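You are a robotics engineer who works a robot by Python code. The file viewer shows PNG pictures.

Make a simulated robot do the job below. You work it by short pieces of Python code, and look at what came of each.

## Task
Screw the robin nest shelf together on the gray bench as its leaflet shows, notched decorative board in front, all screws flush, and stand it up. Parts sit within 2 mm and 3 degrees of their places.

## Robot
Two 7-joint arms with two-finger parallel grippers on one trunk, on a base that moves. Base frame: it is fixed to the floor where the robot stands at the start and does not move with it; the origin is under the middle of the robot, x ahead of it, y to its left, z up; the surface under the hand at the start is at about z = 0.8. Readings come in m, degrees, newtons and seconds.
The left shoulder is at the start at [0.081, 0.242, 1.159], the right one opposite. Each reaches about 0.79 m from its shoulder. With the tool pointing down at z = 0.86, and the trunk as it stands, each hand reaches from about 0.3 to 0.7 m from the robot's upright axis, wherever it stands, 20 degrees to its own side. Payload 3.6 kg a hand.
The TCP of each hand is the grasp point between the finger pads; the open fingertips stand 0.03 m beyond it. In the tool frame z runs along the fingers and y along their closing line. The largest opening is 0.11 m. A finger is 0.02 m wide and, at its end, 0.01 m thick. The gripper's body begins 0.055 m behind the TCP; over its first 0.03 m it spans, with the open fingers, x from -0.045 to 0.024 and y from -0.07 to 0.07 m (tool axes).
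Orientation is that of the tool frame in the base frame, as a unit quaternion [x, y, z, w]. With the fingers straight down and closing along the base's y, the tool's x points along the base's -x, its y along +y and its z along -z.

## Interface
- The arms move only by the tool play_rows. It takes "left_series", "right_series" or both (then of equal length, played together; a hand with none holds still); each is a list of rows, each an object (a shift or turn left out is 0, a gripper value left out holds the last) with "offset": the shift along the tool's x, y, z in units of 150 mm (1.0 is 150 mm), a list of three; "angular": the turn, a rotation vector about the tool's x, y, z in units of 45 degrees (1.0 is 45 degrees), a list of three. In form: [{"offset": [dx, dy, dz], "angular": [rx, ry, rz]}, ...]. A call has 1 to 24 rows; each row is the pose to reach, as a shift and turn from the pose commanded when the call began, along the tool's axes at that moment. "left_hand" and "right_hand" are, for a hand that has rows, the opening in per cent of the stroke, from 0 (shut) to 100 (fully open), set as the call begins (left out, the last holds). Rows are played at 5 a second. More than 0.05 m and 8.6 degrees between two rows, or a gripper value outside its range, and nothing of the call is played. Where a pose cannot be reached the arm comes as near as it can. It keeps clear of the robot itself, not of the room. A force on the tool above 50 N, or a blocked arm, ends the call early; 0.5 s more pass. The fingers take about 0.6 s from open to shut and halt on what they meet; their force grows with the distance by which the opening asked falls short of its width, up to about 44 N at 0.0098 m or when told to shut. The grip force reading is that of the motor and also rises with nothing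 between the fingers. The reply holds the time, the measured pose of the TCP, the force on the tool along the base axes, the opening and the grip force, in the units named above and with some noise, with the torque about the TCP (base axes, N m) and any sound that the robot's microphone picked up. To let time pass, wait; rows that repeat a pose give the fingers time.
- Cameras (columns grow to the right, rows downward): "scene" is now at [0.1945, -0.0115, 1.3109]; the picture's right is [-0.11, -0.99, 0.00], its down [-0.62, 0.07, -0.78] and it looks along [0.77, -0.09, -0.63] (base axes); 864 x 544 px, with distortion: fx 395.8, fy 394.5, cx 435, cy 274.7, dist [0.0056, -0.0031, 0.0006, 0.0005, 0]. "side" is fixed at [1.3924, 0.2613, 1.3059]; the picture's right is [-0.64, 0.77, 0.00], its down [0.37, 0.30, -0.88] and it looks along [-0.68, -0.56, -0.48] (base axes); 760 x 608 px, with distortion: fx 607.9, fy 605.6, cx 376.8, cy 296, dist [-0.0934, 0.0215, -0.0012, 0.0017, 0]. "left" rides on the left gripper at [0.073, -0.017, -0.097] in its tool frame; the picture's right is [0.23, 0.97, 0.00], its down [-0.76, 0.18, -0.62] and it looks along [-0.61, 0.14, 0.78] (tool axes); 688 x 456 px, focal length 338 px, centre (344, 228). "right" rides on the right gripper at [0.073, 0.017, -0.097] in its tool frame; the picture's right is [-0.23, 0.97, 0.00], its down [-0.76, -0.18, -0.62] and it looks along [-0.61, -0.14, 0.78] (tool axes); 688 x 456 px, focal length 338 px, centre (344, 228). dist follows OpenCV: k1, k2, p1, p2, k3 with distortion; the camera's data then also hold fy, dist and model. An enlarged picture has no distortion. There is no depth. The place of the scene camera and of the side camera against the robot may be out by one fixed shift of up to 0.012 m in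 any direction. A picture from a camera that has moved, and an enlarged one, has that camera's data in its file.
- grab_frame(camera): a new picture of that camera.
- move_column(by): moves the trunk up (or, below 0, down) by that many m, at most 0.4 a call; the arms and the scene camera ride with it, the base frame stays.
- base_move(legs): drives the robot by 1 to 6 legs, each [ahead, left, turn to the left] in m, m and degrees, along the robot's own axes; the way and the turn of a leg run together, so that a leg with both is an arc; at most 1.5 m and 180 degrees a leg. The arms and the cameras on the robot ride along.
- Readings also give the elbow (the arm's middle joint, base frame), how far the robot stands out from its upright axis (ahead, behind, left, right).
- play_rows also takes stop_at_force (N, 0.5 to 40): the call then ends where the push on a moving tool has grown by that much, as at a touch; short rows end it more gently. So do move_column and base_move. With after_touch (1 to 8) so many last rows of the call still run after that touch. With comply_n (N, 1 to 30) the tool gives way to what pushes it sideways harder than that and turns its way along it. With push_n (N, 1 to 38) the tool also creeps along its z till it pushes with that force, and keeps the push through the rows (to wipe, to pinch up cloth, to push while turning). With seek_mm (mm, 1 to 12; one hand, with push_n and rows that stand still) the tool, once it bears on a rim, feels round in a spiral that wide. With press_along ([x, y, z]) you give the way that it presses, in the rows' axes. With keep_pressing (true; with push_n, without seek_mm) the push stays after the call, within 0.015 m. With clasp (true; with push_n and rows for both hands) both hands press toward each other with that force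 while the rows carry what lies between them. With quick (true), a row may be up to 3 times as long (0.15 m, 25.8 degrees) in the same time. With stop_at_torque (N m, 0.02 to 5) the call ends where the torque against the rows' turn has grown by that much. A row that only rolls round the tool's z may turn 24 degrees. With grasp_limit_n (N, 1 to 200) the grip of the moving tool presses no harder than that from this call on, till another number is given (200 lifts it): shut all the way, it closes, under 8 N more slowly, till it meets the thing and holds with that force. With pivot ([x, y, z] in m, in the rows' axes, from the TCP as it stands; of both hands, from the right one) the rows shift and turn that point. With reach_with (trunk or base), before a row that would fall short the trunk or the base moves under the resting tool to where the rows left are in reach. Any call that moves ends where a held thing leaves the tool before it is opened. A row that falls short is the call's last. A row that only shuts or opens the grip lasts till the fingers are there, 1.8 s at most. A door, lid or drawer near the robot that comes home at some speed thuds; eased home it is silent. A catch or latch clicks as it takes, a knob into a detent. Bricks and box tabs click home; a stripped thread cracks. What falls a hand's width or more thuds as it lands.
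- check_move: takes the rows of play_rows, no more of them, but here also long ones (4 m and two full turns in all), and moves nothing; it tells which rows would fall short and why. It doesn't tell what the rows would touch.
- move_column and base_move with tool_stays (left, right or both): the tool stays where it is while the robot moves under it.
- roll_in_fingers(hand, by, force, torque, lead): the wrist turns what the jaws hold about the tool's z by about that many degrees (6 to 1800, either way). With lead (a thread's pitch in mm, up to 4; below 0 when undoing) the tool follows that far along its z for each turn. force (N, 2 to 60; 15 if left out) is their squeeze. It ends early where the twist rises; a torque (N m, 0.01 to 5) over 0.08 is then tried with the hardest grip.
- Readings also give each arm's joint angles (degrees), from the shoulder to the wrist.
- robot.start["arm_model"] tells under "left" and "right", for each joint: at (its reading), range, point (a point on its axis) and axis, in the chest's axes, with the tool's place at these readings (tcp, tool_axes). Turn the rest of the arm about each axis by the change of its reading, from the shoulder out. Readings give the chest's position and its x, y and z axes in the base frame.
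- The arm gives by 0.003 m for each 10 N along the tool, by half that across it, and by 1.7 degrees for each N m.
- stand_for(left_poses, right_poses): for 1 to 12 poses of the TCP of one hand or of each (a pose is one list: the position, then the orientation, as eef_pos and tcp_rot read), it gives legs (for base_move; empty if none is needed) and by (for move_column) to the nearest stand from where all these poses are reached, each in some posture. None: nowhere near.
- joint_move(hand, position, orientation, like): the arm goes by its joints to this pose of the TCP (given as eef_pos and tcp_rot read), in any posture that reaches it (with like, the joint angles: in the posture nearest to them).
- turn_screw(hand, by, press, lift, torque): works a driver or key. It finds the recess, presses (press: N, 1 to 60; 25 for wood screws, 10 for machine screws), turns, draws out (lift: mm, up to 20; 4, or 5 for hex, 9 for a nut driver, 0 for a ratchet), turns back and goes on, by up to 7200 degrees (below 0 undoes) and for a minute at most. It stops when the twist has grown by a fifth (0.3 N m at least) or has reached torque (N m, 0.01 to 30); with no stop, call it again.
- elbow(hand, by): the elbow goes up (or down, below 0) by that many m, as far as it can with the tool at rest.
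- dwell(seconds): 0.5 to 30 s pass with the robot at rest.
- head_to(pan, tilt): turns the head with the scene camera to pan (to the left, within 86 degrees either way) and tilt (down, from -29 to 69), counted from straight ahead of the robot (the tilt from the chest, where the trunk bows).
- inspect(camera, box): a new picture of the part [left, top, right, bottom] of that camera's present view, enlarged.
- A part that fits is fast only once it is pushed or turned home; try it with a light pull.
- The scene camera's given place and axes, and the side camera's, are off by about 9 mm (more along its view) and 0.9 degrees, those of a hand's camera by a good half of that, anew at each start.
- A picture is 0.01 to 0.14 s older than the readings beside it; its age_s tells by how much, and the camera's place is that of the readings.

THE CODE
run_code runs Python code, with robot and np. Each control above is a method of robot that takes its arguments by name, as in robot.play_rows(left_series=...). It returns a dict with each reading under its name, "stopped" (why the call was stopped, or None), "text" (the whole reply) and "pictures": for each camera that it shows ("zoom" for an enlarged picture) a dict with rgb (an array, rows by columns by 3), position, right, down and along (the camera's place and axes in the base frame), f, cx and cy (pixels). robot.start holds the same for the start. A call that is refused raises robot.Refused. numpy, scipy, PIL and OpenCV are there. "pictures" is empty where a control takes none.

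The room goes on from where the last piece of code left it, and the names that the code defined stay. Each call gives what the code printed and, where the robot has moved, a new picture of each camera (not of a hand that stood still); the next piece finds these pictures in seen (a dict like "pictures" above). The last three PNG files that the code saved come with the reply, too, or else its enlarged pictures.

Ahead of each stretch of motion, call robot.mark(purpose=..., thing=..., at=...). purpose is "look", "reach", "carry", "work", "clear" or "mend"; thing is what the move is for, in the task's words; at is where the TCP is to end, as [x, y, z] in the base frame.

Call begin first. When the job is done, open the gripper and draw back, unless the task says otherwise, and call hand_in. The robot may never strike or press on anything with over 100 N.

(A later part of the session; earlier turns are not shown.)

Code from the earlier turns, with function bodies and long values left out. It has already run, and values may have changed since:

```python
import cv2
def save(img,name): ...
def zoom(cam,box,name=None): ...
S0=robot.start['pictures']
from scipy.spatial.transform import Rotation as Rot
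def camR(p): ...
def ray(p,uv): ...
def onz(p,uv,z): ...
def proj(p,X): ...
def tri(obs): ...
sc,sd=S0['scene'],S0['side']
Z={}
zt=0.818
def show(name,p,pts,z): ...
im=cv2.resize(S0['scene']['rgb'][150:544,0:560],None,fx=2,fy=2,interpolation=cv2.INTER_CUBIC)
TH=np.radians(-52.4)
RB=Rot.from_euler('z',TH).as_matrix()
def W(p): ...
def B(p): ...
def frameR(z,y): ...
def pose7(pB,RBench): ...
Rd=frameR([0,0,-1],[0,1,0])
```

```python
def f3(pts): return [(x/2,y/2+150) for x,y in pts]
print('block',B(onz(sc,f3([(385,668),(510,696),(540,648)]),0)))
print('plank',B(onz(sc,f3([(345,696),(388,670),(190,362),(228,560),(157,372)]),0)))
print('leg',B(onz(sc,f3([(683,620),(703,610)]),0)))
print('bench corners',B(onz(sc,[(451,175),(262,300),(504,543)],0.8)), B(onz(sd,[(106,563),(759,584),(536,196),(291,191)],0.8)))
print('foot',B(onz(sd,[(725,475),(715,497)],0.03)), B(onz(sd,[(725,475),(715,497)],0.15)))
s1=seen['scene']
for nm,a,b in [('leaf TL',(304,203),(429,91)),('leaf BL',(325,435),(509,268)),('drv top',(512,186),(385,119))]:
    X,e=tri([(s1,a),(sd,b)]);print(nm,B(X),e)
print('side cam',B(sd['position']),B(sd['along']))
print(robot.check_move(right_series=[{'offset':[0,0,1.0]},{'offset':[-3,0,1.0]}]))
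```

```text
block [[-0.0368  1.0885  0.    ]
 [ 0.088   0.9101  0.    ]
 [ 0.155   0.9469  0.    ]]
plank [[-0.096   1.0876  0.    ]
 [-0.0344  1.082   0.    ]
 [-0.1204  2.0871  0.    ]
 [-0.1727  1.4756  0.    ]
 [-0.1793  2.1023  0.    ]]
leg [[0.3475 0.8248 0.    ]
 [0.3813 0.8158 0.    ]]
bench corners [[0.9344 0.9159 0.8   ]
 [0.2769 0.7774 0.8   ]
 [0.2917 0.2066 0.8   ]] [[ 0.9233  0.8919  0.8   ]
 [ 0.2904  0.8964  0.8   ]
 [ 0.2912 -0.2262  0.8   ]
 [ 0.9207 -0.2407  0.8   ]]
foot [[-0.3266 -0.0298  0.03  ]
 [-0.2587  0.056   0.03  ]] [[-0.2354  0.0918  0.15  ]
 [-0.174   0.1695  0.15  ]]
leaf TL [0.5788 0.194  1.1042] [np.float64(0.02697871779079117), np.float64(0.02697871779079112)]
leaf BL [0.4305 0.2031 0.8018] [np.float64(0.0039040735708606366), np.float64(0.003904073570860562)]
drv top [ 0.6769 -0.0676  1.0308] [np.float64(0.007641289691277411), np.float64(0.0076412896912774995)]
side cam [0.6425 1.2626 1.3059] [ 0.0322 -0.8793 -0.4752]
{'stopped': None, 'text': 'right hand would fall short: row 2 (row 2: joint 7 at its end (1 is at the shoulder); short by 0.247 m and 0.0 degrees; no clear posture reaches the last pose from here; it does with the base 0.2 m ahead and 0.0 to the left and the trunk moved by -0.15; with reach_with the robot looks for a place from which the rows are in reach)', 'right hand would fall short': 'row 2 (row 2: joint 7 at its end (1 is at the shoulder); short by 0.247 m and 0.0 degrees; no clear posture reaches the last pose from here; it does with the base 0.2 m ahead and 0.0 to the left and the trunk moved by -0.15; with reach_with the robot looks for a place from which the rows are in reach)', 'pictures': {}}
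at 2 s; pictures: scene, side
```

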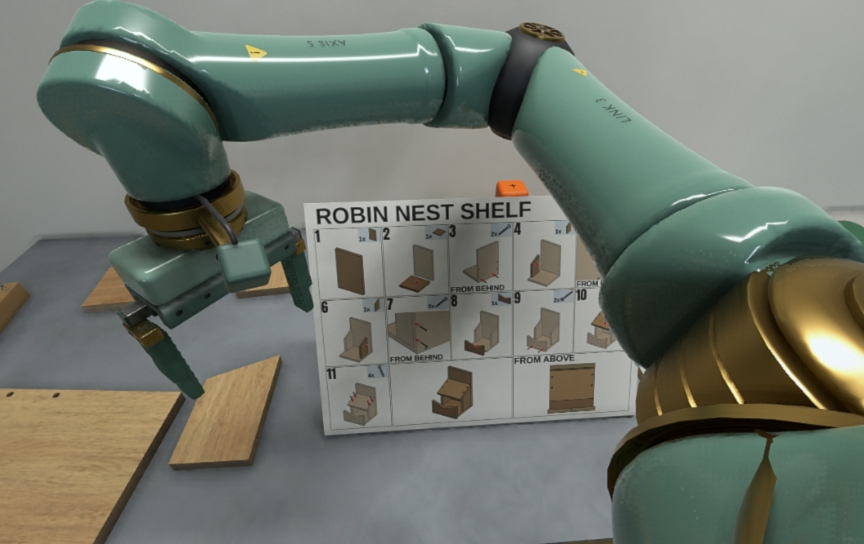

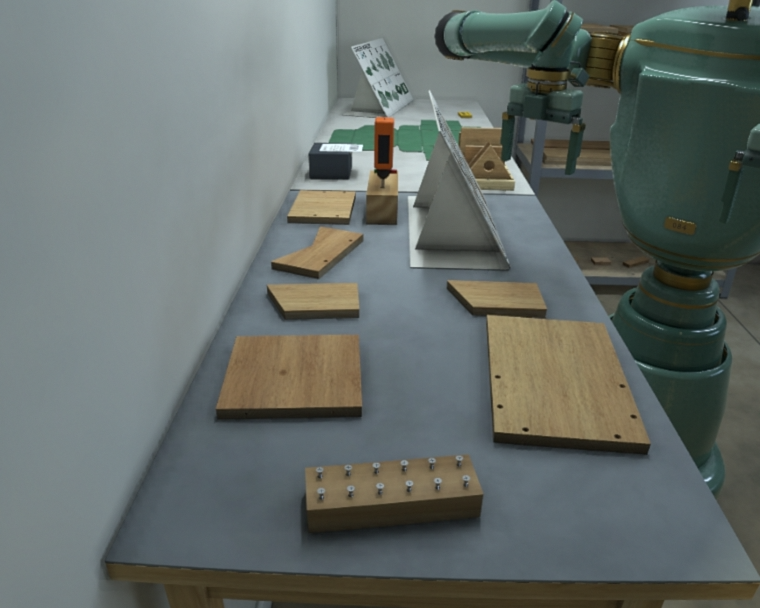

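```python
import os, pickle
lib = r'''
import numpy as np, cv2
from scipy.spatial.transform import Rotation as Rot, Slerp
from scipy.optimize import least_squares
from scipy.ndimage import map_coordinates, gaussian_filter
def mkT(p,R):
    T=np.eye(4);T[:3,:3]=R;T[:3,3]=p;return T
def inv(T):
    o=np.eye(4);o[:3,:3]=T[:3,:3].T;o[:3,3]=-T[:3,:3].T@T[:3,3];return o
def rv(v): return Rot.from_rotvec(v).as_matrix()
def logR(R): return Rot.from_matrix(R).as_rotvec()
def Rx(d): return rv([np.radians(d),0,0])
def Ry(d): return rv([0,np.radians(d),0])
def Rz(d): return rv([0,0,np.radians(d)])
def tr(x,y=None,z=None): return mkT(np.array(x if y is None else [x,y,z],float),np.eye(3))
def ro(R): return mkT(np.zeros(3),R)
def ap(T,P): return np.array(P,float)@T[:3,:3].T+T[:3,3]
def v2T(v): return mkT(v[:3],rv(v[3:6]))
def T2v(T): return np.r_[T[:3,3],logR(T[:3,:3])]
def rodr(a,t):
    K=np.array([[0,-a[2],a[1]],[a[2],0,-a[0]],[-a[1],a[0],0]]);return np.eye(3)+np.sin(t)*K+(1-np.cos(t))*K@K
class Arm:
    def __init__(s,m):
        s.at=np.array(m['at']);s.rng=np.array(m['range']);s.pt=np.array(m['point']);s.ax=np.array(m['axis']);s.ax/=np.linalg.norm(s.ax,axis=1)[:,None]
        A=np.array(m['tool_axes']).T; U,_,V=np.linalg.svd(A); s.T0=mkT(m['tcp'],U@V)
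    def fk(s,q):
        R=np.eye(3);t=np.zeros(3);P=np.zeros((7,3));A=np.zeros((7,3));d=np.radians(np.array(q)-s.at)
        for i in range(7):
            P[i]=R@s.pt[i]+t;A[i]=R@s.ax[i]
            Ri=rodr(s.ax[i],d[i]);t=R@(s.pt[i]-Ri@s.pt[i])+t;R=R@Ri
        return mkT(t,R)@s.T0,P,A
    def ik(s,T,q,it=40,null=None,margin=3):
        q=np.array(q,float);lo=s.rng[:,0]+margin;hi=s.rng[:,1]-margin
        for k in range(it):
            F,P,A=s.fk(q);e=np.r_[T[:3,3]-F[:3,3],0.2*logR(T[:3,:3]@F[:3,:3].T)]
            J=np.r_[np.cross(A,F[:3,3]-P).T,0.2*A.T]
            Ji=J.T@np.linalg.inv(J@J.T+1e-5*np.eye(6));dq=Ji@e
            if null is not None and k<it-6: dq+=(np.eye(7)-Ji@J)@null(q,P,A)
            elif np.linalg.norm(e)<1e-4: break
            m=np.abs(dq).max()
            if m>0.3: dq*=0.3/m
            q=np.clip(q+np.degrees(dq),lo,hi)
        F,P,A=s.fk(q);e=np.r_[T[:3,3]-F[:3,3],0.2*logR(T[:3,:3]@F[:3,:3].T)]
        return q,np.linalg.norm(e)
'''
open('lib.py','w').write(lib); exec(lib)
ARM={h:Arm(robot.start['arm_model'][h]) for h in ('left','right')}
def chestT(r): return mkT(r['chest position'],np.array(r['chest axes']).T)
def tcpT(r,h): return mkT(r[h+'_eef_pos'],Rot.from_quat(r[h+'_tcp_rot']).as_matrix())
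C=chestT(robot.start)
for h in ARM:
    F,P,A=ARM[h].fk(robot.start[h+'_joint angles']); print(h,(C@F)[:3], '\n',ap(C,P)); print(np.linalg.norm(np.diff(P,axis=0),axis=1)); print([round(np.degrees(np.arccos(A[i]@A[i+1])),1) for i in range(6)])
    # max wrist reach
    q=np.array(robot.start[h+'_joint angles']);q[3]=2;F,P,A=ARM[h].fk(q);print(np.linalg.norm(P[5]-P[1]))
zoom('side',[400,80,530,280],'a1.png'); zoom('scene',[470,165,560,225],'a2.png')
```

```text
left [[-1.     -0.0005  0.      0.5023]
 [-0.0005  1.      0.0008  0.1872]
 [-0.      0.0008 -1.      1.0461]] 
 [[0.0809 0.1752 1.1584]
 [0.0809 0.2432 1.1584]
 [0.1524 0.3031 1.1671]
 [0.3371 0.4206 1.192 ]
 [0.4069 0.3558 1.2084]
 [0.5023 0.1871 1.2361]
 [0.5024 0.1871 1.1811]]
[0.068  0.0936 0.2203 0.0967 0.1958 0.055 ]
[np.float64(90.0), np.float64(90.0), np.float64(90.0), np.float64(90.0), np.float64(60.0), np.float64(60.0)]
0.6009304372324549
right [[-1.      0.0002 -0.      0.4328]
 [ 0.0002  1.      0.0005 -0.1934]
 [ 0.      0.0005 -1.      1.0422]] 
 [[ 0.0809 -0.1722  1.1584]
 [ 0.0809 -0.2402  1.1584]
 [ 0.1424 -0.3097  1.1701]
 [ 0.3071 -0.4526  1.2024]
 [ 0.3655 -0.3767  1.2156]
 [ 0.4328 -0.1935  1.2322]
 [ 0.4327 -0.1935  1.1772]]
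[0.068  0.0936 0.2203 0.0967 0.1958 0.055 ]
[np.float64(90.0), np.float64(90.0), np.float64(90.0), np.float64(90.0), np.float64(60.0), np.float64(60.0)]
0.6008740753838093
at 2 s; pictures: a1.png, a2.png
```

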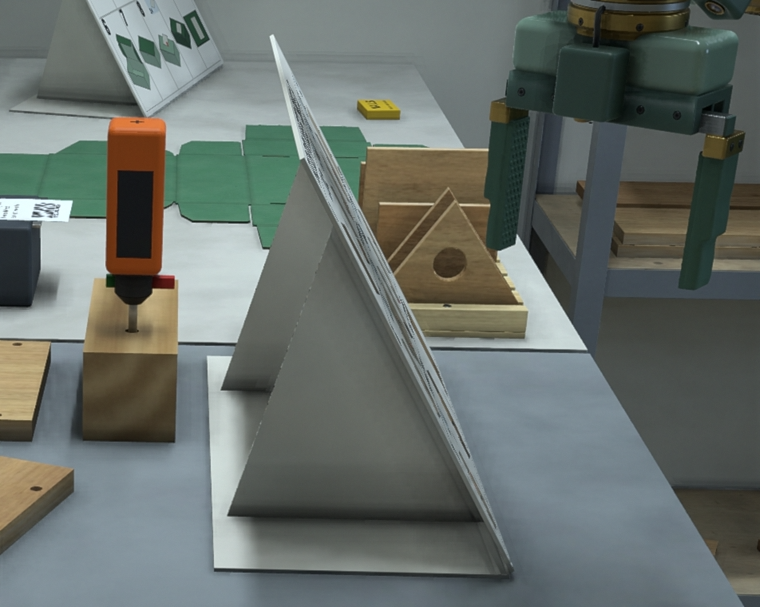

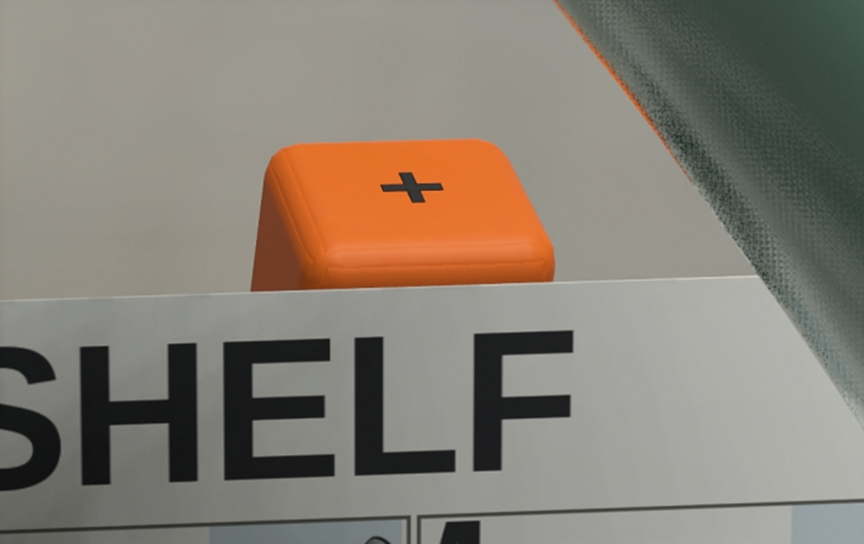

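```python
VIEWS=[]
def addview(p,cam,tag,r=None):
    v=dict(p); v['cam']=cam; v['tag']=tag; VIEWS.append(v); return v
def zv(cam,box,tag):
    p=zoom(cam,box); return addview(p,cam,tag)
addview(S0['scene'],'scene','s0')
for k in Z: addview(Z[k],'side','s0')
vs=[zv('right',[290,90,480,250],'s0'),zv('right',[400,110,670,320],'s0'),zv('right',[200,260,380,360],'s0'),zv('left',[0,30,290,290],'s0'),
    zv('scene',[150,340,300,480],'s0'),zv('scene',[0,370,200,544],'s0'),zv('scene',[0,230,300,340],'s0')]
def mosaic(ims,cols=2,w=700):
    ims=[cv2.resize(i,(w,int(i.shape[0]*w/i.shape[1])),interpolation=cv2.INTER_AREA) for i in ims]
    h=max(i.shape[0] for i in ims); rows=(len(ims)+cols-1)//cols
    M=np.zeros((rows*h,cols*w,3),np.uint8)
    for k,i in enumerate(ims): M[(k//cols)*h:(k//cols)*h+i.shape[0],(k%cols)*w:(k%cols+1)*w]=i
    return M
save(mosaic([v['rgb'] for v in vs[:4]]),'a1.png'); save(mosaic([v['rgb'] for v in vs[4:]]),'a2.png')
for v in vs: print(v['cam'],v['position'],v['along'],v['f'],v['cx'],v['cy'])
```

```text
right [ 0.3613 -0.178   1.1391] [ 0.6066 -0.1406 -0.7824] 963.9 227.2 393.3
right [ 0.3613 -0.178   1.1391] [ 0.6066 -0.1406 -0.7824] 734.4 -59.0 256.2
right [ 0.3613 -0.178   1.1391] [ 0.6066 -0.1406 -0.7824] 1292.7 550.4 -85.4
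left [0.4312 0.169  1.1431] [ 0.6066  0.1419 -0.7823] 593.2 603.3 347.3
scene [ 0.1498 -0.0852  1.3089] [ 0.4403 -0.6279 -0.6418] 1536.2 1246.0 -253.5
scene [ 0.1498 -0.0852  1.3089] [ 0.4403 -0.6279 -0.6418] 1234.1 1375.8 -297.0
scene [ 0.1498 -0.0852  1.3089] [ 0.4403 -0.6279 -0.6418] 1140.5 1252.7 242.6
at 2 s; pictures: a1.png, a2.png
```

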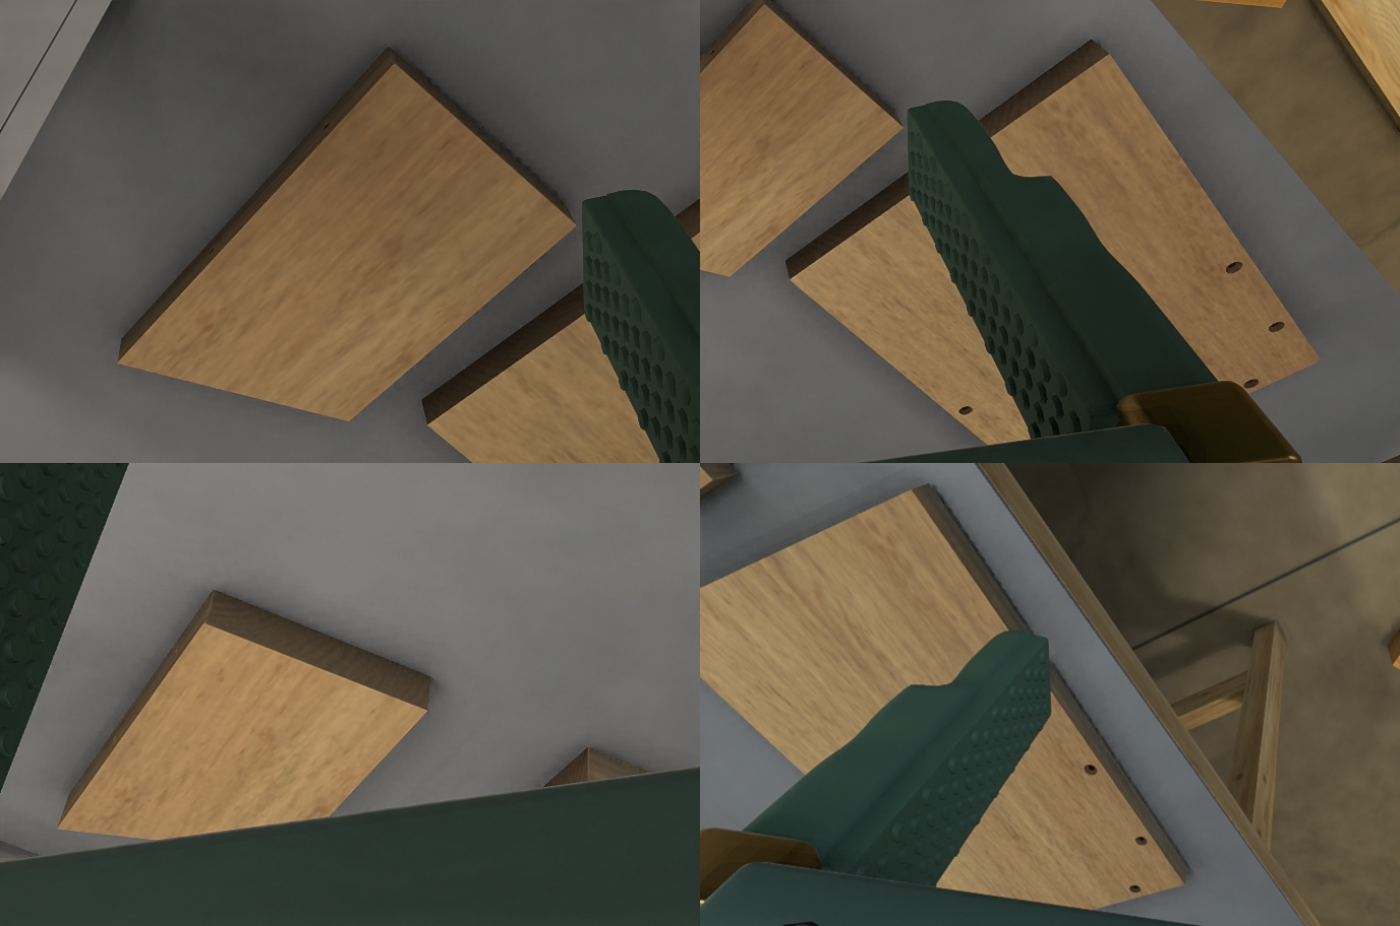

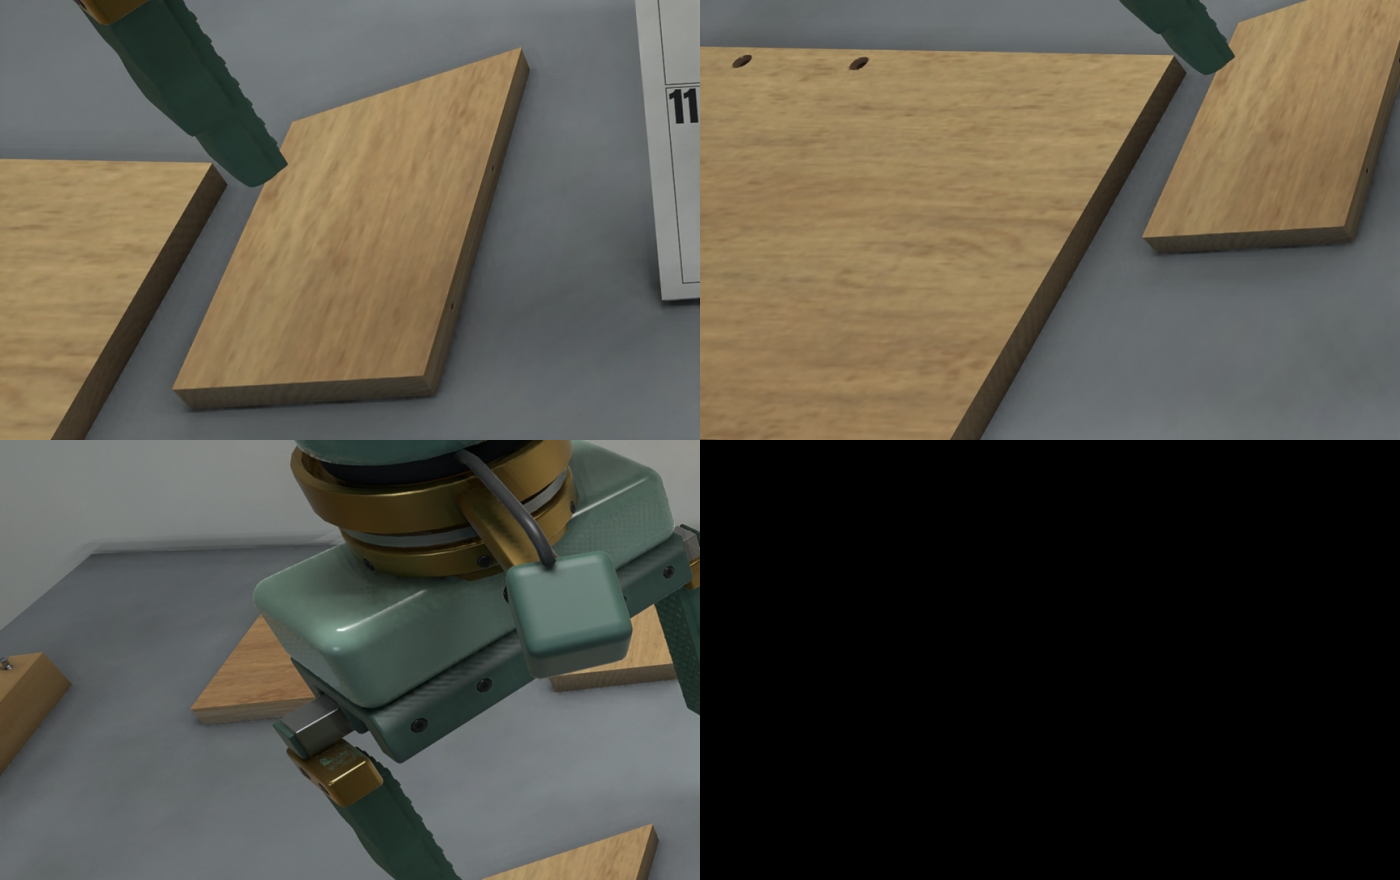

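```python
vis = r'''
TBW=ro(RB.T)   # world -> bench
def camT_given(v):
    R=np.array([v['right'],v['down'],v['along']],float).T;U,_,Vt=np.linalg.svd(R);return TBW@mkT(v['position'],U@Vt)
def camT(v,P):
    T=camT_given(v)@v2T(P['cam_'+v['cam']])
    if v['cam']=='scene': T=tr(P['scene_shift'])@T
    k='off_'+str(v.get('stand',''))
    if v['cam']!='side' and k in P:
        o=P[k];c=np.r_[v.get('basexy',[0,0]),0];T=tr(c+o[:3])@ro(rv(o[3:6]))@tr(-c)@T
    return T
def pj(v,Tc,X):
    c=(np.array(X,float).reshape(-1,3)-Tc[:3,3])@Tc[:3,:3];z=np.maximum(c[:,2],1e-3);x=c[:,0]/z;y=c[:,1]/z
    if v.get('dist') is not None:
        k1,k2,p1,p2,k3=v['dist'];r2=x*x+y*y;s=1+k1*r2+k2*r2**2+k3*r2**3
        x,y=x*s+2*p1*x*y+p2*(r2+2*x*x),y*s+p1*(r2+2*y*y)+2*p2*x*y
    return np.c_[v['f']*x+v['cx'],v.get('fy',v['f'])*y+v['cy']]-PIXOFF
PIXOFF=0.5
def rayB(v,uv,P):
    Tc=camT(v,P);uv=np.array(uv,float).reshape(-1,2)+PIXOFF;fy=v.get('fy',v['f'])
    if v.get('dist') is not None:
        n=cv2.undistortPoints(uv.reshape(-1,1,2),np.array([[v['f'],0,v['cx']],[0,fy,v['cy']],[0,0,1]]),np.array(v['dist'],float)).reshape(-1,2)
    else: n=np.c_[(uv[:,0]-v['cx'])/v['f'],(uv[:,1]-v['cy'])/fy]
    d=np.c_[n,np.ones(len(n))]@Tc[:3,:3].T;return Tc[:3,3],d/np.linalg.norm(d,axis=1)[:,None]
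def onplane(v,uv,P,p0,n=(0,0,1)):
    o,d=rayB(v,uv,P);n=np.array(n,float);p0=np.array([0,0,p0] if np.isscalar(p0) else p0,float);return o+d*(((p0-o)@n)/(d@n))[:,None]
def triB(obs,P):
    A=np.zeros((3,3));b=np.zeros(3);L=[]
    for v,uv in obs:
        o,d=rayB(v,uv,P);d=d[0];M=np.eye(3)-np.outer(d,d);A+=M;b+=M@o;L.append((o,d))
    X=np.linalg.solve(A,b);return X,np.array([np.linalg.norm(np.cross(X-o,d)) for o,d in L])
def prism(poly,axis,lo,hi):
    n=len(poly);V=np.zeros((2*n,3));ax=[(axis+1)%3,(axis+2)%3]
    V[:n,ax]=poly;V[n:,ax]=poly;V[:n,axis]=lo;V[n:,axis]=hi;return V
def verts(kind,P):
    g=lambda k:P[k][0]
    t=g('t');w=g('W')/2
    if kind=='back': return prism([(0,-w),(g('H'),-w),(g('H'),w),(0,w)],1,-t,0)
    if kind=='floor': w=g('Wfl')/2;return prism([(-w,0),(w,0),(w,g('D')),(-w,g('D'))],2,0,t)
    if kind=='side': return prism([(0,0),(g('S'),0),(g('S'),g('h2')),(0,g('h1'))],0,-t/2,t/2)
    if kind=='front': w=g('Wf')/2;return prism([(0,-w),(g('Hf'),-w),(g('Hn'),0),(g('Hf'),w),(0,w)],1,0,t)
    if kind=='roof': w=g('Wr')/2;return prism([(-w,0),(w,0),(w,g('Lr')),(-w,g('Lr'))],2,0,t)
    if kind=='blk': a,b,c=P['blkdim'];return prism([(-a/2,-b/2),(a/2,-b/2),(a/2,b/2),(-a/2,b/2)],2,0,c)
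    if kind=='dblk': a,b,c=P['dblkdim'];return prism([(-a/2,-b/2),(a/2,-b/2),(a/2,b/2),(-a/2,b/2)],2,0,c)
    if kind=='bench': a,b=P['benchdim'];return prism([(0,-b),(a,-b),(a,0),(0,0)],2,-0.003,0)
def topo(n):
    E=[]
    for i in range(n):
        j=(i+1)%n;E+=[(i,j,n,i),(n+i,n+j,n+1,i),(i,n+i,(i-1)%n,i)]
    return E
def normals(V):
    n=len(V)//2;ax=V[n]-V[0];ax/=np.linalg.norm(ax);N=[]
    for i in range(n):
        m=np.cross(V[(i+1)%n]-V[i],ax);N.append(m/np.linalg.norm(m))
    return np.array(N+[-ax,ax])
def convex_pieces(V):
    n=len(V)//2
    if n==4: return [V]
    b=(V[0]+V[4])/2;b2=(V[5]+V[9])/2
    return [np.array([V[0],V[1],V[2],b,V[5],V[6],V[7],b2]),np.array([b,V[2],V[3],V[4],b2,V[7],V[8],V[9]])]
def occluded(o,X,V,eps=0.0006):
    out=np.zeros(len(X),bool)
    for Vc in convex_pieces(V):
        N=normals(Vc);pts=np.array([Vc[0],Vc[1],Vc[2],Vc[3],Vc[0],Vc[4]]);d=X-o;t0=np.zeros(len(X));t1=np.ones(len(X))
        for nn,pp in zip(N,pts):
            num=(pp-o)@nn-eps;den=d@nn;den=np.where(np.abs(den)<1e-12,1e-12,den);t=num/den
            t0=np.where(den<0,np.maximum(t0,t),t0);t1=np.where(den>0,np.minimum(t1,t),t1)
        out|=t0<t1
    return out
def objV(o,P): return ap(o['T'](P),verts(o['kind'],P))
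def vis_edges(v,o,P,others=(),step=7,minang=0.04):
    Tc=camT(v,P);V=objV(o,P);N=normals(V);n=len(V)//2;h,w=v['rgb'].shape[:2];out=[]
    for k,(i,j,f1,f2) in enumerate(topo(n)):
        d=Tc[:3,3]-(V[i]+V[j])/2;d/=np.linalg.norm(d);c1,c2=N[f1]@d,N[f2]@d
        if max(c1,c2)<minang: continue
        if 'edges' in o and k not in o['edges']: continue
        if min(((V[[i,j]]-Tc[:3,3])@Tc[:3,2]))<0.02 and max(((V[[i,j]]-Tc[:3,3])@Tc[:3,2]))<0.02: continue
        s=np.linspace(0,1,200);X=V[i]+s[:,None]*(V[j]-V[i]);uv=pj(v,Tc,X);c=(X-Tc[:3,3])@Tc[:3,:3]
        ok=(uv[:,0]>4)&(uv[:,0]<w-5)&(uv[:,1]>4)&(uv[:,1]<h-5)&(c[:,2]>0.03)&(np.hypot(c[:,0],c[:,1])<1.6*c[:,2])
        if ok.sum()<2: continue
        a,b=s[ok][0],s[ok][-1];L=np.linalg.norm(uv[ok][0]-uv[ok][-1])
        if L<14: continue
        m=4/L*(b-a);s=np.linspace(a+m,b-m,int(min(max(L/step,2),60)));X=V[i]+s[:,None]*(V[j]-V[i])
        ok=~occluded(Tc[:3,3],X,V)
        for Vo in others: ok&=~occluded(Tc[:3,3],X,Vo)
        if ok.sum(): out.append((k,i,j,s[ok],X[ok],c1,c2))
    return out
def robotmask(v):
    if 'mask' not in v:
        a=cv2.GaussianBlur(v['rgb'],(0,0),1.5).astype(float);m=(a[...,1]>a[...,0]*1.22+2)&(a[...,1]>a[...,2]*1.0)
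        v['mask']=cv2.dilate(cv2.morphologyEx(m.astype(np.uint8),cv2.MORPH_OPEN,np.ones((3,3))),np.ones((7,7)))>0
    return v['mask']
def find_edges(v,o,P,rng=4,others=(),thr=3.0):
    if 'sm' not in v: v['sm']=cv2.GaussianBlur(v['rgb'].astype(np.float32),(0,0),0.8)
    im=v['sm'];Tc=camT(v,P);V=objV(o,P);obs=[];M=robotmask(v);h,w=M.shape
    for k,i,j,s,X,c1,c2 in vis_edges(v,o,P,others):
        uv=pj(v,Tc,X);tg=pj(v,Tc,X+1e-3*(V[j]-V[i]))-uv;tg/=np.linalg.norm(tg,axis=1)[:,None];nr=np.c_[-tg[:,1],tg[:,0]]
        ds=np.arange(-rng-1,rng+1.01,0.5);ts=np.arange(-3,4)
        pts=uv[:,None,None]+ds[None,:,None,None]*nr[:,None,None]+ts[None,None,:,None]*tg[:,None,None]
        pr=np.stack([map_coordinates(im[...,c],[pts[...,1],pts[...,0]],order=1,mode='nearest').mean(2) for c in range(3)],-1)
        d=(pr[:,2:]-pr[:,:-2]);g=np.sqrt((d**2).mean(-1)+4*(d[...,0]-d[...,2])**2/3);dd=ds[1:-1]
        gw=g*np.exp(-0.5*(dd/(0.9*rng))**2);ispk=np.zeros_like(g,bool);ispk[:,1:-1]=(g[:,1:-1]>=g[:,2:])&(g[:,1:-1]>=g[:,:-2])
        b=(gw*ispk).argmax(1);r=np.arange(len(b));b=np.clip(b,1,len(dd)-2);g0,g1,g2=g[r,b-1],g[r,b],g[r,b+1]
        off=dd[b]+0.25*np.clip((g0-g2)/np.minimum(g0-2*g1+g2,-1e-6),-2,2);q=uv+off[:,None]*nr
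        qi=np.clip(np.round(q).astype(int),0,[w-1,h-1]);ok=ispk[r,b]&(g1>thr)&~M[qi[:,1],qi[:,0]]
        for bx in v.get('skip',[]): ok&=~((q[:,0]>bx[0])&(q[:,0]<bx[2])&(q[:,1]>bx[1])&(q[:,1]<bx[3]))
        if ok.sum()>=2:
            low=(V[i][2]<P['zb'][0]+0.002 and V[j][2]<P['zb'][0]+0.002 and o['kind']!='bench')
            obs.append(dict(v=v,o=o,k=k,i=i,j=j,s=s[ok],q=q[ok],nr=nr[ok],w=np.minimum(g1[ok]/10,1)*(0.25 if low else 1)*min(1,np.sqrt(12/ok.sum()))))
    return obs
def resid_obs(P,obs,pts):
    cc={};oc={};R=[]
    def ct(v):
        if id(v) not in cc: cc[id(v)]=camT(v,P)
        return cc[id(v)]
    for e in obs:
        o=e['o']
        if id(o) not in oc: oc[id(o)]=objV(o,P)
        V=oc[id(o)];X=V[e['i']]+e['s'][:,None]*(V[e['j']]-V[e['i']])
        R.append(((pj(e['v'],ct(e['v']),X)-e['q'])*e['nr']).sum(1)*e['w'])
    for v,f,uv,w in pts: R.append(((pj(v,ct(v),f(P))-uv)*w).ravel())
    return np.concatenate(R) if R else np.zeros(0)
def solve(P,free,obs=(),pts=(),prior={},extra=None,fs=0.6,cov=False,nfev=15):
    sz=[len(P[k]) for k in free];x0=np.concatenate([P[k] for k in free])
    def un(x):
        Q=dict(P);i=0
        for k,n in zip(free,sz): Q[k]=x[i:i+n];i+=n
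        return Q
    def f(x):
        Q=un(x0+x*1e-3);r=resid_obs(Q,obs,pts);r=np.sign(r)*fs*np.sqrt(np.log1p((r/fs)**2))
        ex=[(Q[k]-m)/s*0.5 for k,(m,s) in prior.items() if k in free]
        if extra: ex.append(np.atleast_1d(extra(Q))*0.5)
        return np.concatenate([r]+ex)
    def jac(x):
        f0=f(x);return np.array([(f(x+1e-3*e)-f0)/1e-3 for e in np.eye(len(x))]).T
    r=least_squares(f,np.zeros(len(x0)),jac=jac,max_nfev=nfev,x_scale='jac');Q=un(x0+r.x*1e-3)
    if cov:
        Cv=np.linalg.pinv(r.jac.T@r.jac)*0.25e-6;sd=np.sqrt(np.diag(Cv));i=0;S={}
        for k,n in zip(free,sz): S[k]=sd[i:i+n];i+=n
        return Q,S
    return Q
def draw(v,objs,P,obs=(),pts3=()):
    im=v['rgb'].copy();Tc=camT(v,P);Vs=[objV(o,P) for o in objs]
    for a,o in enumerate(objs):
        for k,i,j,s,X,c1,c2 in vis_edges(v,o,P,[V for b,V in enumerate(Vs) if b!=a and objs[b]['kind']!='bench'],step=9):
            for p in pj(v,Tc,X): cv2.circle(im,(int(round(p[0]*16)),int(round(p[1]*16))),16,(255,0,0),-1,cv2.LINE_AA,4)
    for p in (pj(v,Tc,pts3) if len(pts3) else []):
        if np.abs(p).max()<5000: cv2.drawMarker(im,(int(round(p[0])),int(round(p[1]))),(0,255,255),cv2.MARKER_CROSS,9,1)
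    return im
def gather(pairs,P,rng):
    obs=[]
    for v,objs in pairs:
        Vs=[objV(o,P) for o in objs]
        for a,o in enumerate(objs):
            if o.get('onlyocc'): continue
            obs+=find_edges(v,o,P,rng,[V for b,V in enumerate(Vs) if b!=a and objs[b]['kind']!='bench'])
    return obs
def report(P,obs):
    d={}
    for e in obs: d.setdefault(id(e['v']),[e['v'],[]])[1].append(resid_obs(P,[e],[])/e['w'])
    print(' '.join('%s:%d/%.2f'%(v['cam'][:2],len(np.concatenate(r)),np.median(np.abs(np.concatenate(r)))) for v,r in d.values()))
# lying flat: part frame -> local frame with z up and the lower face on z=0
def flatT(kind,P):
    t=P['t'][0]
    if kind=='back': return ro(Rx(-90))
    if kind=='front': return ro(Rx(90))
    if kind=='side': return tr(0,0,t/2)@ro(np.array([[0,0,1],[0,1,0],[-1,0,0]],float))
    return np.eye(4)
def flatobj(kind,key): return dict(kind=kind,key=key,T=lambda P:tr(P[key][0],P[key][1],P['zb'][0])@ro(rv([0,0,P[key][2]]))@flatT(kind,P))
def freeobj(kind,key): return dict(kind=kind,key=key,T=lambda P:v2T(P[key]))
'''
open('vis.py','w').write(vis); exec(vis)
A_=lambda *a:np.array(a,float)
P={'t':A_(.018),'W':A_(.184),'Wfl':A_(.184),'Wr':A_(.184),'H':A_(.281),'D':A_(.173),'S':A_(.093),'h1':A_(.159),'h2':A_(.121),'Wf':A_(.194),'Hf':A_(.103),'Hn':A_(.07),'Lr':A_(.14),'zb':A_(.8),
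   'blkdim':A_(.18,.06,.04),'dblkdim':A_(.07,.14,.075),'benchdim':A_(.63,1.125),'scene_shift':np.zeros(3)}
for c in ('scene','side','left','right'): P['cam_'+c]=np.zeros(6)
P['back0']=A_(.431,.708,np.radians(174.7)); P['floor0']=A_(.791,.489,np.radians(4.5)); P['sA0']=A_(.395,.302,np.radians(-1.5)); P['sB0']=A_(.712,.311,np.radians(5.3))
P['roof0']=A_(.749,-.098,np.radians(-90)); P['front0']=A_(.75,.177,np.radians(68)); P['blk0']=A_(.64,.81,np.radians(-6)); P['dblk0']=A_(.678,-.08,0); P['bench0']=A_(.291,.896,0)
O={'back':flatobj('back','back0'),'floor':flatobj('floor','floor0'),'sA':flatobj('side','sA0'),'sB':flatobj('side','sB0'),'roof':flatobj('roof','roof0'),'front':flatobj('front','front0'),'blk':flatobj('blk','blk0'),'dblk':flatobj('dblk','dblk0'),'bench':flatobj('bench','bench0')}
O['bench']['edges']=[7,10]
for k,o in O.items(): print(k,objV(o,P).round(3).tolist())
save(mosaic([draw(v,list(O.values()),P) for v in VIEWS[:6]],3,600),'a1.png');save(mosaic([draw(v,list(O.values()),P) for v in VIEWS[6:]],3,600),'a2.png')
```

```text
back [[0.523, 0.7, 0.818], [0.497, 0.42, 0.818], [0.313, 0.437, 0.818], [0.339, 0.716, 0.818], [0.523, 0.7, 0.8], [0.497, 0.42, 0.8], [0.313, 0.437, 0.8], [0.339, 0.716, 0.8]]
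floor [[0.699, 0.482, 0.8], [0.883, 0.496, 0.8], [0.869, 0.669, 0.8], [0.686, 0.654, 0.8], [0.699, 0.482, 0.818], [0.883, 0.496, 0.818], [0.869, 0.669, 0.818], [0.686, 0.654, 0.818]]
sA [[0.395, 0.302, 0.818], [0.397, 0.395, 0.818], [0.518, 0.392, 0.818], [0.554, 0.298, 0.818], [0.395, 0.302, 0.8], [0.397, 0.395, 0.8], [0.518, 0.392, 0.8], [0.554, 0.298, 0.8]]
sB [[0.712, 0.311, 0.818], [0.703, 0.404, 0.818], [0.824, 0.415, 0.818], [0.87, 0.326, 0.818], [0.712, 0.311, 0.8], [0.703, 0.404, 0.8], [0.824, 0.415, 0.8], [0.87, 0.326, 0.8]]
roof [[0.749, -0.006, 0.8], [0.749, -0.19, 0.8], [0.889, -0.19, 0.8], [0.889, -0.006, 0.8], [0.749, -0.006, 0.818], [0.749, -0.19, 0.818], [0.889, -0.19, 0.818], [0.889, -0.006, 0.818]]
front [[0.714, 0.087, 0.8], [0.809, 0.048, 0.8], [0.815, 0.151, 0.8], [0.882, 0.228, 0.8], [0.786, 0.267, 0.8], [0.714, 0.087, 0.818], [0.809, 0.048, 0.818], [0.815, 0.151, 0.818], [0.882, 0.228, 0.818], [0.786, 0.267, 0.818]]
blk [[0.547, 0.79, 0.8], [0.726, 0.771, 0.8], [0.733, 0.83, 0.8], [0.554, 0.849, 0.8], [0.547, 0.79, 0.84], [0.726, 0.771, 0.84], [0.733, 0.83, 0.84], [0.554, 0.849, 0.84]]
dblk [[0.643, -0.15, 0.8], [0.713, -0.15, 0.8], [0.713, -0.01, 0.8], [0.643, -0.01, 0.8], [0.643, -0.15, 0.875], [0.713, -0.15, 0.875], [0.713, -0.01, 0.875], [0.643, -0.01, 0.875]]
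bench [[0.291, -0.229, 0.797], [0.921, -0.229, 0.797], [0.921, 0.896, 0.797], [0.291, 0.896, 0.797], [0.291, -0.229, 0.8], [0.921, -0.229, 0.8], [0.921, 0.896, 0.8], [0.291, 0.896, 0.8]]
at 2 s; pictures: a1.png, a2.png
```

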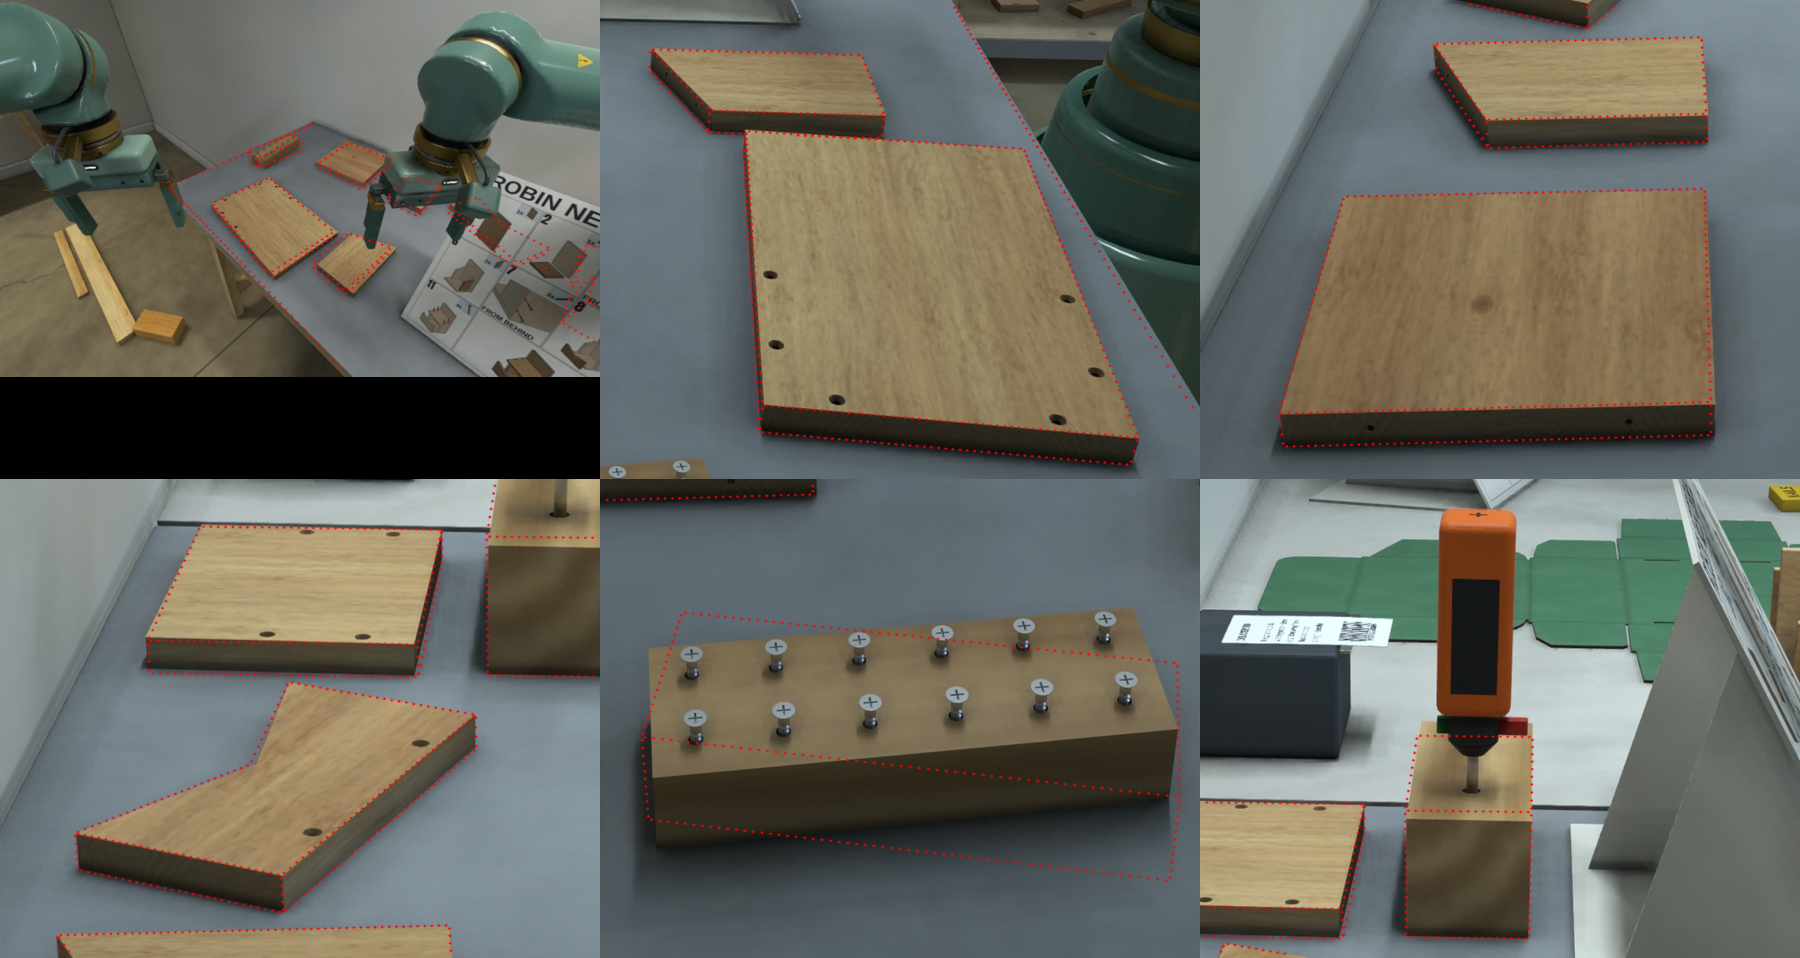

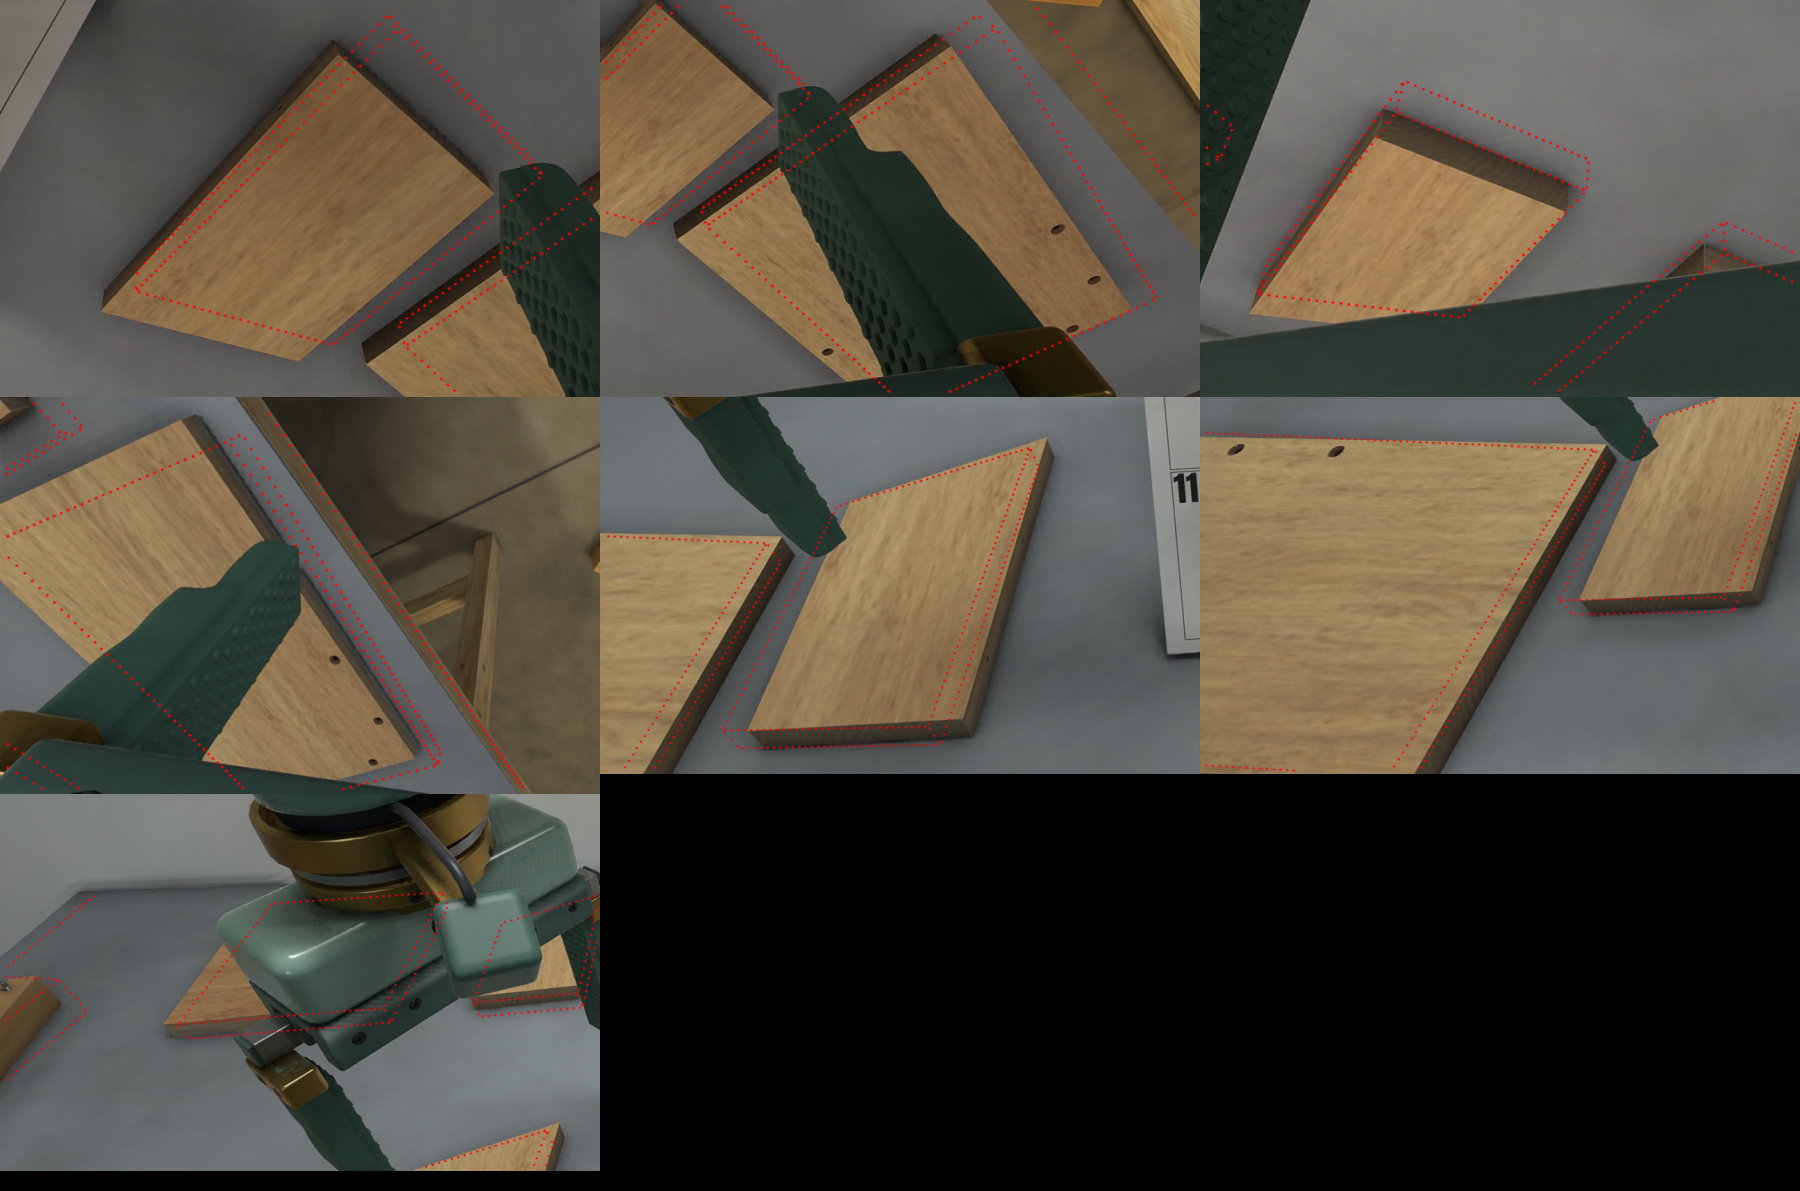

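```python
def cp(vi,name,idx,uv,s=1.0): return (VIEWS[vi],(lambda Q,o=O[name],i=idx:objV(o,Q)[i]),np.array(uv,float)*s,0.3)
h=688/700; s=864/700
pts=[cp(6,'sA',0,(395,64),h),cp(6,'sA',1,(575,226),h),cp(6,'sA',2,(350,421),h),cp(6,'sA',3,(118,362),h),cp(6,'back',1,(427,424),h),
cp(7,'back',2,(410,55),h),cp(7,'back',1,(90,279),h),cp(7,'back',3,(619,358),h),cp(8,'sB',0,(205,160),h),cp(8,'sB',1,(428,247),h),cp(8,'sB',3,(57,366),h),
cp(9,'back',2,(213,27),h),cp(9,'back',3,(483,421),h),
cp(10,'sA',0,(424,377),s),cp(10,'sA',1,(174,390),s),cp(10,'sA',2,(292,122),s),cp(10,'sA',3,(521,48),s),cp(10,'back',1,(213,163),s),cp(12,'floor',7,(192,271),s),cp(12,'sB',1,(550,238),s)]
for n,i,uv in [('back',3,(305,295)),('back',0,(386,256)),('back',1,(487,337)),('back',2,(396,396)),('floor',6,(499,203)),('floor',7,(455,235)),('floor',4,(523,263))]: pts.append(cp(0,n,i,uv))
for vi,n,L in [(1,'back',{1:(184,165),2:(536,189),3:(683,555),0:(207,513)}),(1,'sA',{3:(66,62),0:(332,70),1:(362,146),2:(141,140)}),(2,'sB',{3:(296,56),0:(636,48),1:(643,146),2:(365,153)}),(2,'floor',{5:(183,249),4:(641,241),7:(652,512),6:(103,526),2:(104,564),3:(651,552)}),
  (3,'roof',{6:(255,58),5:(559,66),4:(527,209),7:(186,201)}),(3,'front',{6:(366,258),5:(602,299),9:(359,503),8:(98,450),7:(325,361)}),(4,'blk',{5:(62,214),4:(676,164),7:(731,317),6:(67,378),2:(72,465),3:(721,404)}),(5,'dblk',{2:(262,578),3:(416,581),6:(261,431),7:(420,434),5:(280,307),4:(422,310)})]:
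    for i,uv in L.items(): pts.append(cp(vi,n,i,uv))
PRI={'cam_scene':(np.zeros(6),A_(.005,.005,.007,.009,.009,.009)),'cam_side':(np.zeros(6),A_(.008,.008,.009,.009,.009,.009)),'scene_shift':(np.zeros(3),A_(.005,.005,.005)),
 'cam_left':(np.zeros(6),A_(.003,.003,.004,.005,.005,.005)),'cam_right':(np.zeros(6),A_(.003,.003,.004,.005,.005,.005)),'zb':(A_(.8),A_(.01))}
dims=['t','W','Wfl','Wr','H','D','S','h1','h2','Wf','Hf','Hn','Lr','blkdim','dblkdim']
poses=['back0','floor0','sA0','sB0','roof0','front0','blk0','dblk0']
P['blk0'][2]=0.1
P=solve(P,list(PRI)+dims+poses,pts=pts,prior=PRI,fs=3,nfev=30)
print(np.abs(resid_obs(P,[],pts)/0.3).round(1))
o=O
pairs0=[(VIEWS[0],[o['back'],o['floor'],o['sA'],o['blk']]),(VIEWS[1],[o['back'],o['sA']]),(VIEWS[2],[o['floor'],o['sB'],o['front']]),(VIEWS[3],[o['roof'],o['front'],o['dblk'],o['sB']]),(VIEWS[4],[o['blk']]),(VIEWS[5],[o['dblk'],o['roof']]),
 (VIEWS[6],[o['sA'],o['back']]),(VIEWS[7],[o['sA'],o['back']]),(VIEWS[8],[o['sB'],o['floor']]),(VIEWS[9],[o['back'],o['sA']]),(VIEWS[10],[o['sA'],o['back']]),(VIEWS[11],[o['sA'],o['back']]),(VIEWS[12],[o['floor'],o['sB'],o['blk']])]
for rng in (5,3):
    obs=gather(pairs0,P,rng); P,Sg=solve(P,list(PRI)+dims+poses,obs,prior=PRI,cov=True); report(P,obs)
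for k in Sg: print(k,P[k]*1000,Sg[k]*1000)
```

```text
[0.3 0.2 1.4 0.7 0.7 0.2 0.1 1.2 0.9 0.9 1.1 1.8 0.2 0.4 0.4 0.5 0.8 0.3 0.3 0.2 0.4 0.1 0.4 0.3 1.3 0.1 0.9 1.9 0.5 0.6 1.4 1.6 0.6 0.6 0.2 1.2 0.3 0.7 1.4
 0.  0.3 0.  1.6 0.4 0.1 2.2 0.2 2.1 0.6 0.1 0.  1.3 0.6 1.1 0.1 0.2 0.5 0.6 0.1 0.4 0.5 0.6 0.4 0.5 0.8 0.7 0.3 0.2 1.4 0.6 0.5 0.2 0.1 0.2 0.8 0.  1.4 0.
 0.  0.2 0.1 0.1 0.4 1.  2.3 0.3 2.4 0.3 0.8 0.7 0.1 0.9 0.3 0.8 0.3 0.2 0.  0.2 0.3 0.3 0.1 0.6 0.1 0.7 0.1 0.3 0.4 2.  0.3 0.3 0.5 0.1 0.7 0.4 0.5 0.5 0.3
 0.2 0.2 0.2 0.7 0.1 0.3 0.1 0.3 0.  0.1 0.  0.5 0.3 0.4 0.2]
sc:236/0.11 si:482/0.22 si:486/0.15 si:625/0.16 si:250/0.10 si:250/0.13 ri:331/0.07 ri:290/0.05 ri:212/0.18 le:180/0.12 sc:446/0.11 sc:361/0.11 sc:185/0.24
sc:229/0.10 si:478/0.22 si:485/0.14 si:627/0.16 si:250/0.07 si:250/0.10 ri:332/0.07 ri:291/0.04 ri:207/0.17 le:177/0.07 sc:447/0.10 sc:360/0.11 sc:182/0.24
cam_scene [-4.5455  2.7366  5.5346 -4.6644 13.7394  6.0906] [0.4561 3.132  2.5055 0.4289 2.1639 1.8064]
cam_side [-10.7108   2.6402   0.6421   3.8331  -6.4804 -14.1998] [4.2237 3.1039 5.8931 0.3136 2.4713 1.3362]
scene_shift [12.7527  3.9276 -0.7214] [2.3434 2.5595 3.8833]
cam_left [ 1.6778  3.2725  1.9773  0.929  10.1018 -0.4785] [2.1471 2.0765 2.4284 2.2873 1.9973 2.3427]
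cam_right [ 1.1662 -3.1539 -6.0208  4.5594 -5.5109 -4.1183] [2.2315 2.0117 2.4142 0.5702 1.7635 2.2013]
zb [799.3507] [3.1463]
t [17.301] [0.1317]
W [185.6361] [1.1325]
Wfl [185.0884] [1.1318]
Wr [185.7075] [1.1677]
H [285.483] [1.7454]
D [174.5044] [1.0715]
S [94.9388] [0.5797]
h1 [160.0424] [0.978]
h2 [122.1446] [0.7481]
Wf [198.1894] [1.2248]
Hf [102.4953] [0.6324]
Hn [67.723] [0.4325]
Lr [140.4838] [0.8607]
blkdim [180.4566  60.1331  33.9994] [1.1037 0.3739 0.2353]
dblkdim [ 70.0594 190.6063  70.076 ] [0.4322 1.3423 0.4593]
back0 [ 442.0883  701.1216 3064.9047] [2.5382 3.1785 2.7997]
floor0 [806.5064 489.5856  97.8236] [4.0106 2.7921 2.8511]
sA0 [410.8294 287.012    1.3501] [2.2425 2.1006 2.8312]
sB0 [730.0343 307.5523 114.7514] [3.5949 2.4475 2.8576]
roof0 [  773.6769  -106.3018 -1568.0329] [4.0254 3.6051 2.8475]
front0 [ 769.9736  172.5482 1211.95  ] [3.8309 2.6551 2.8634]
blk0 [655.4598 798.0478 176.6748] [3.4611 3.7766 2.8738]
dblk0 [ 701.8028 -113.9114   14.3921] [3.6848 3.6163 2.848 ]
at 2 s; pictures: none, as the robot has not moved
```

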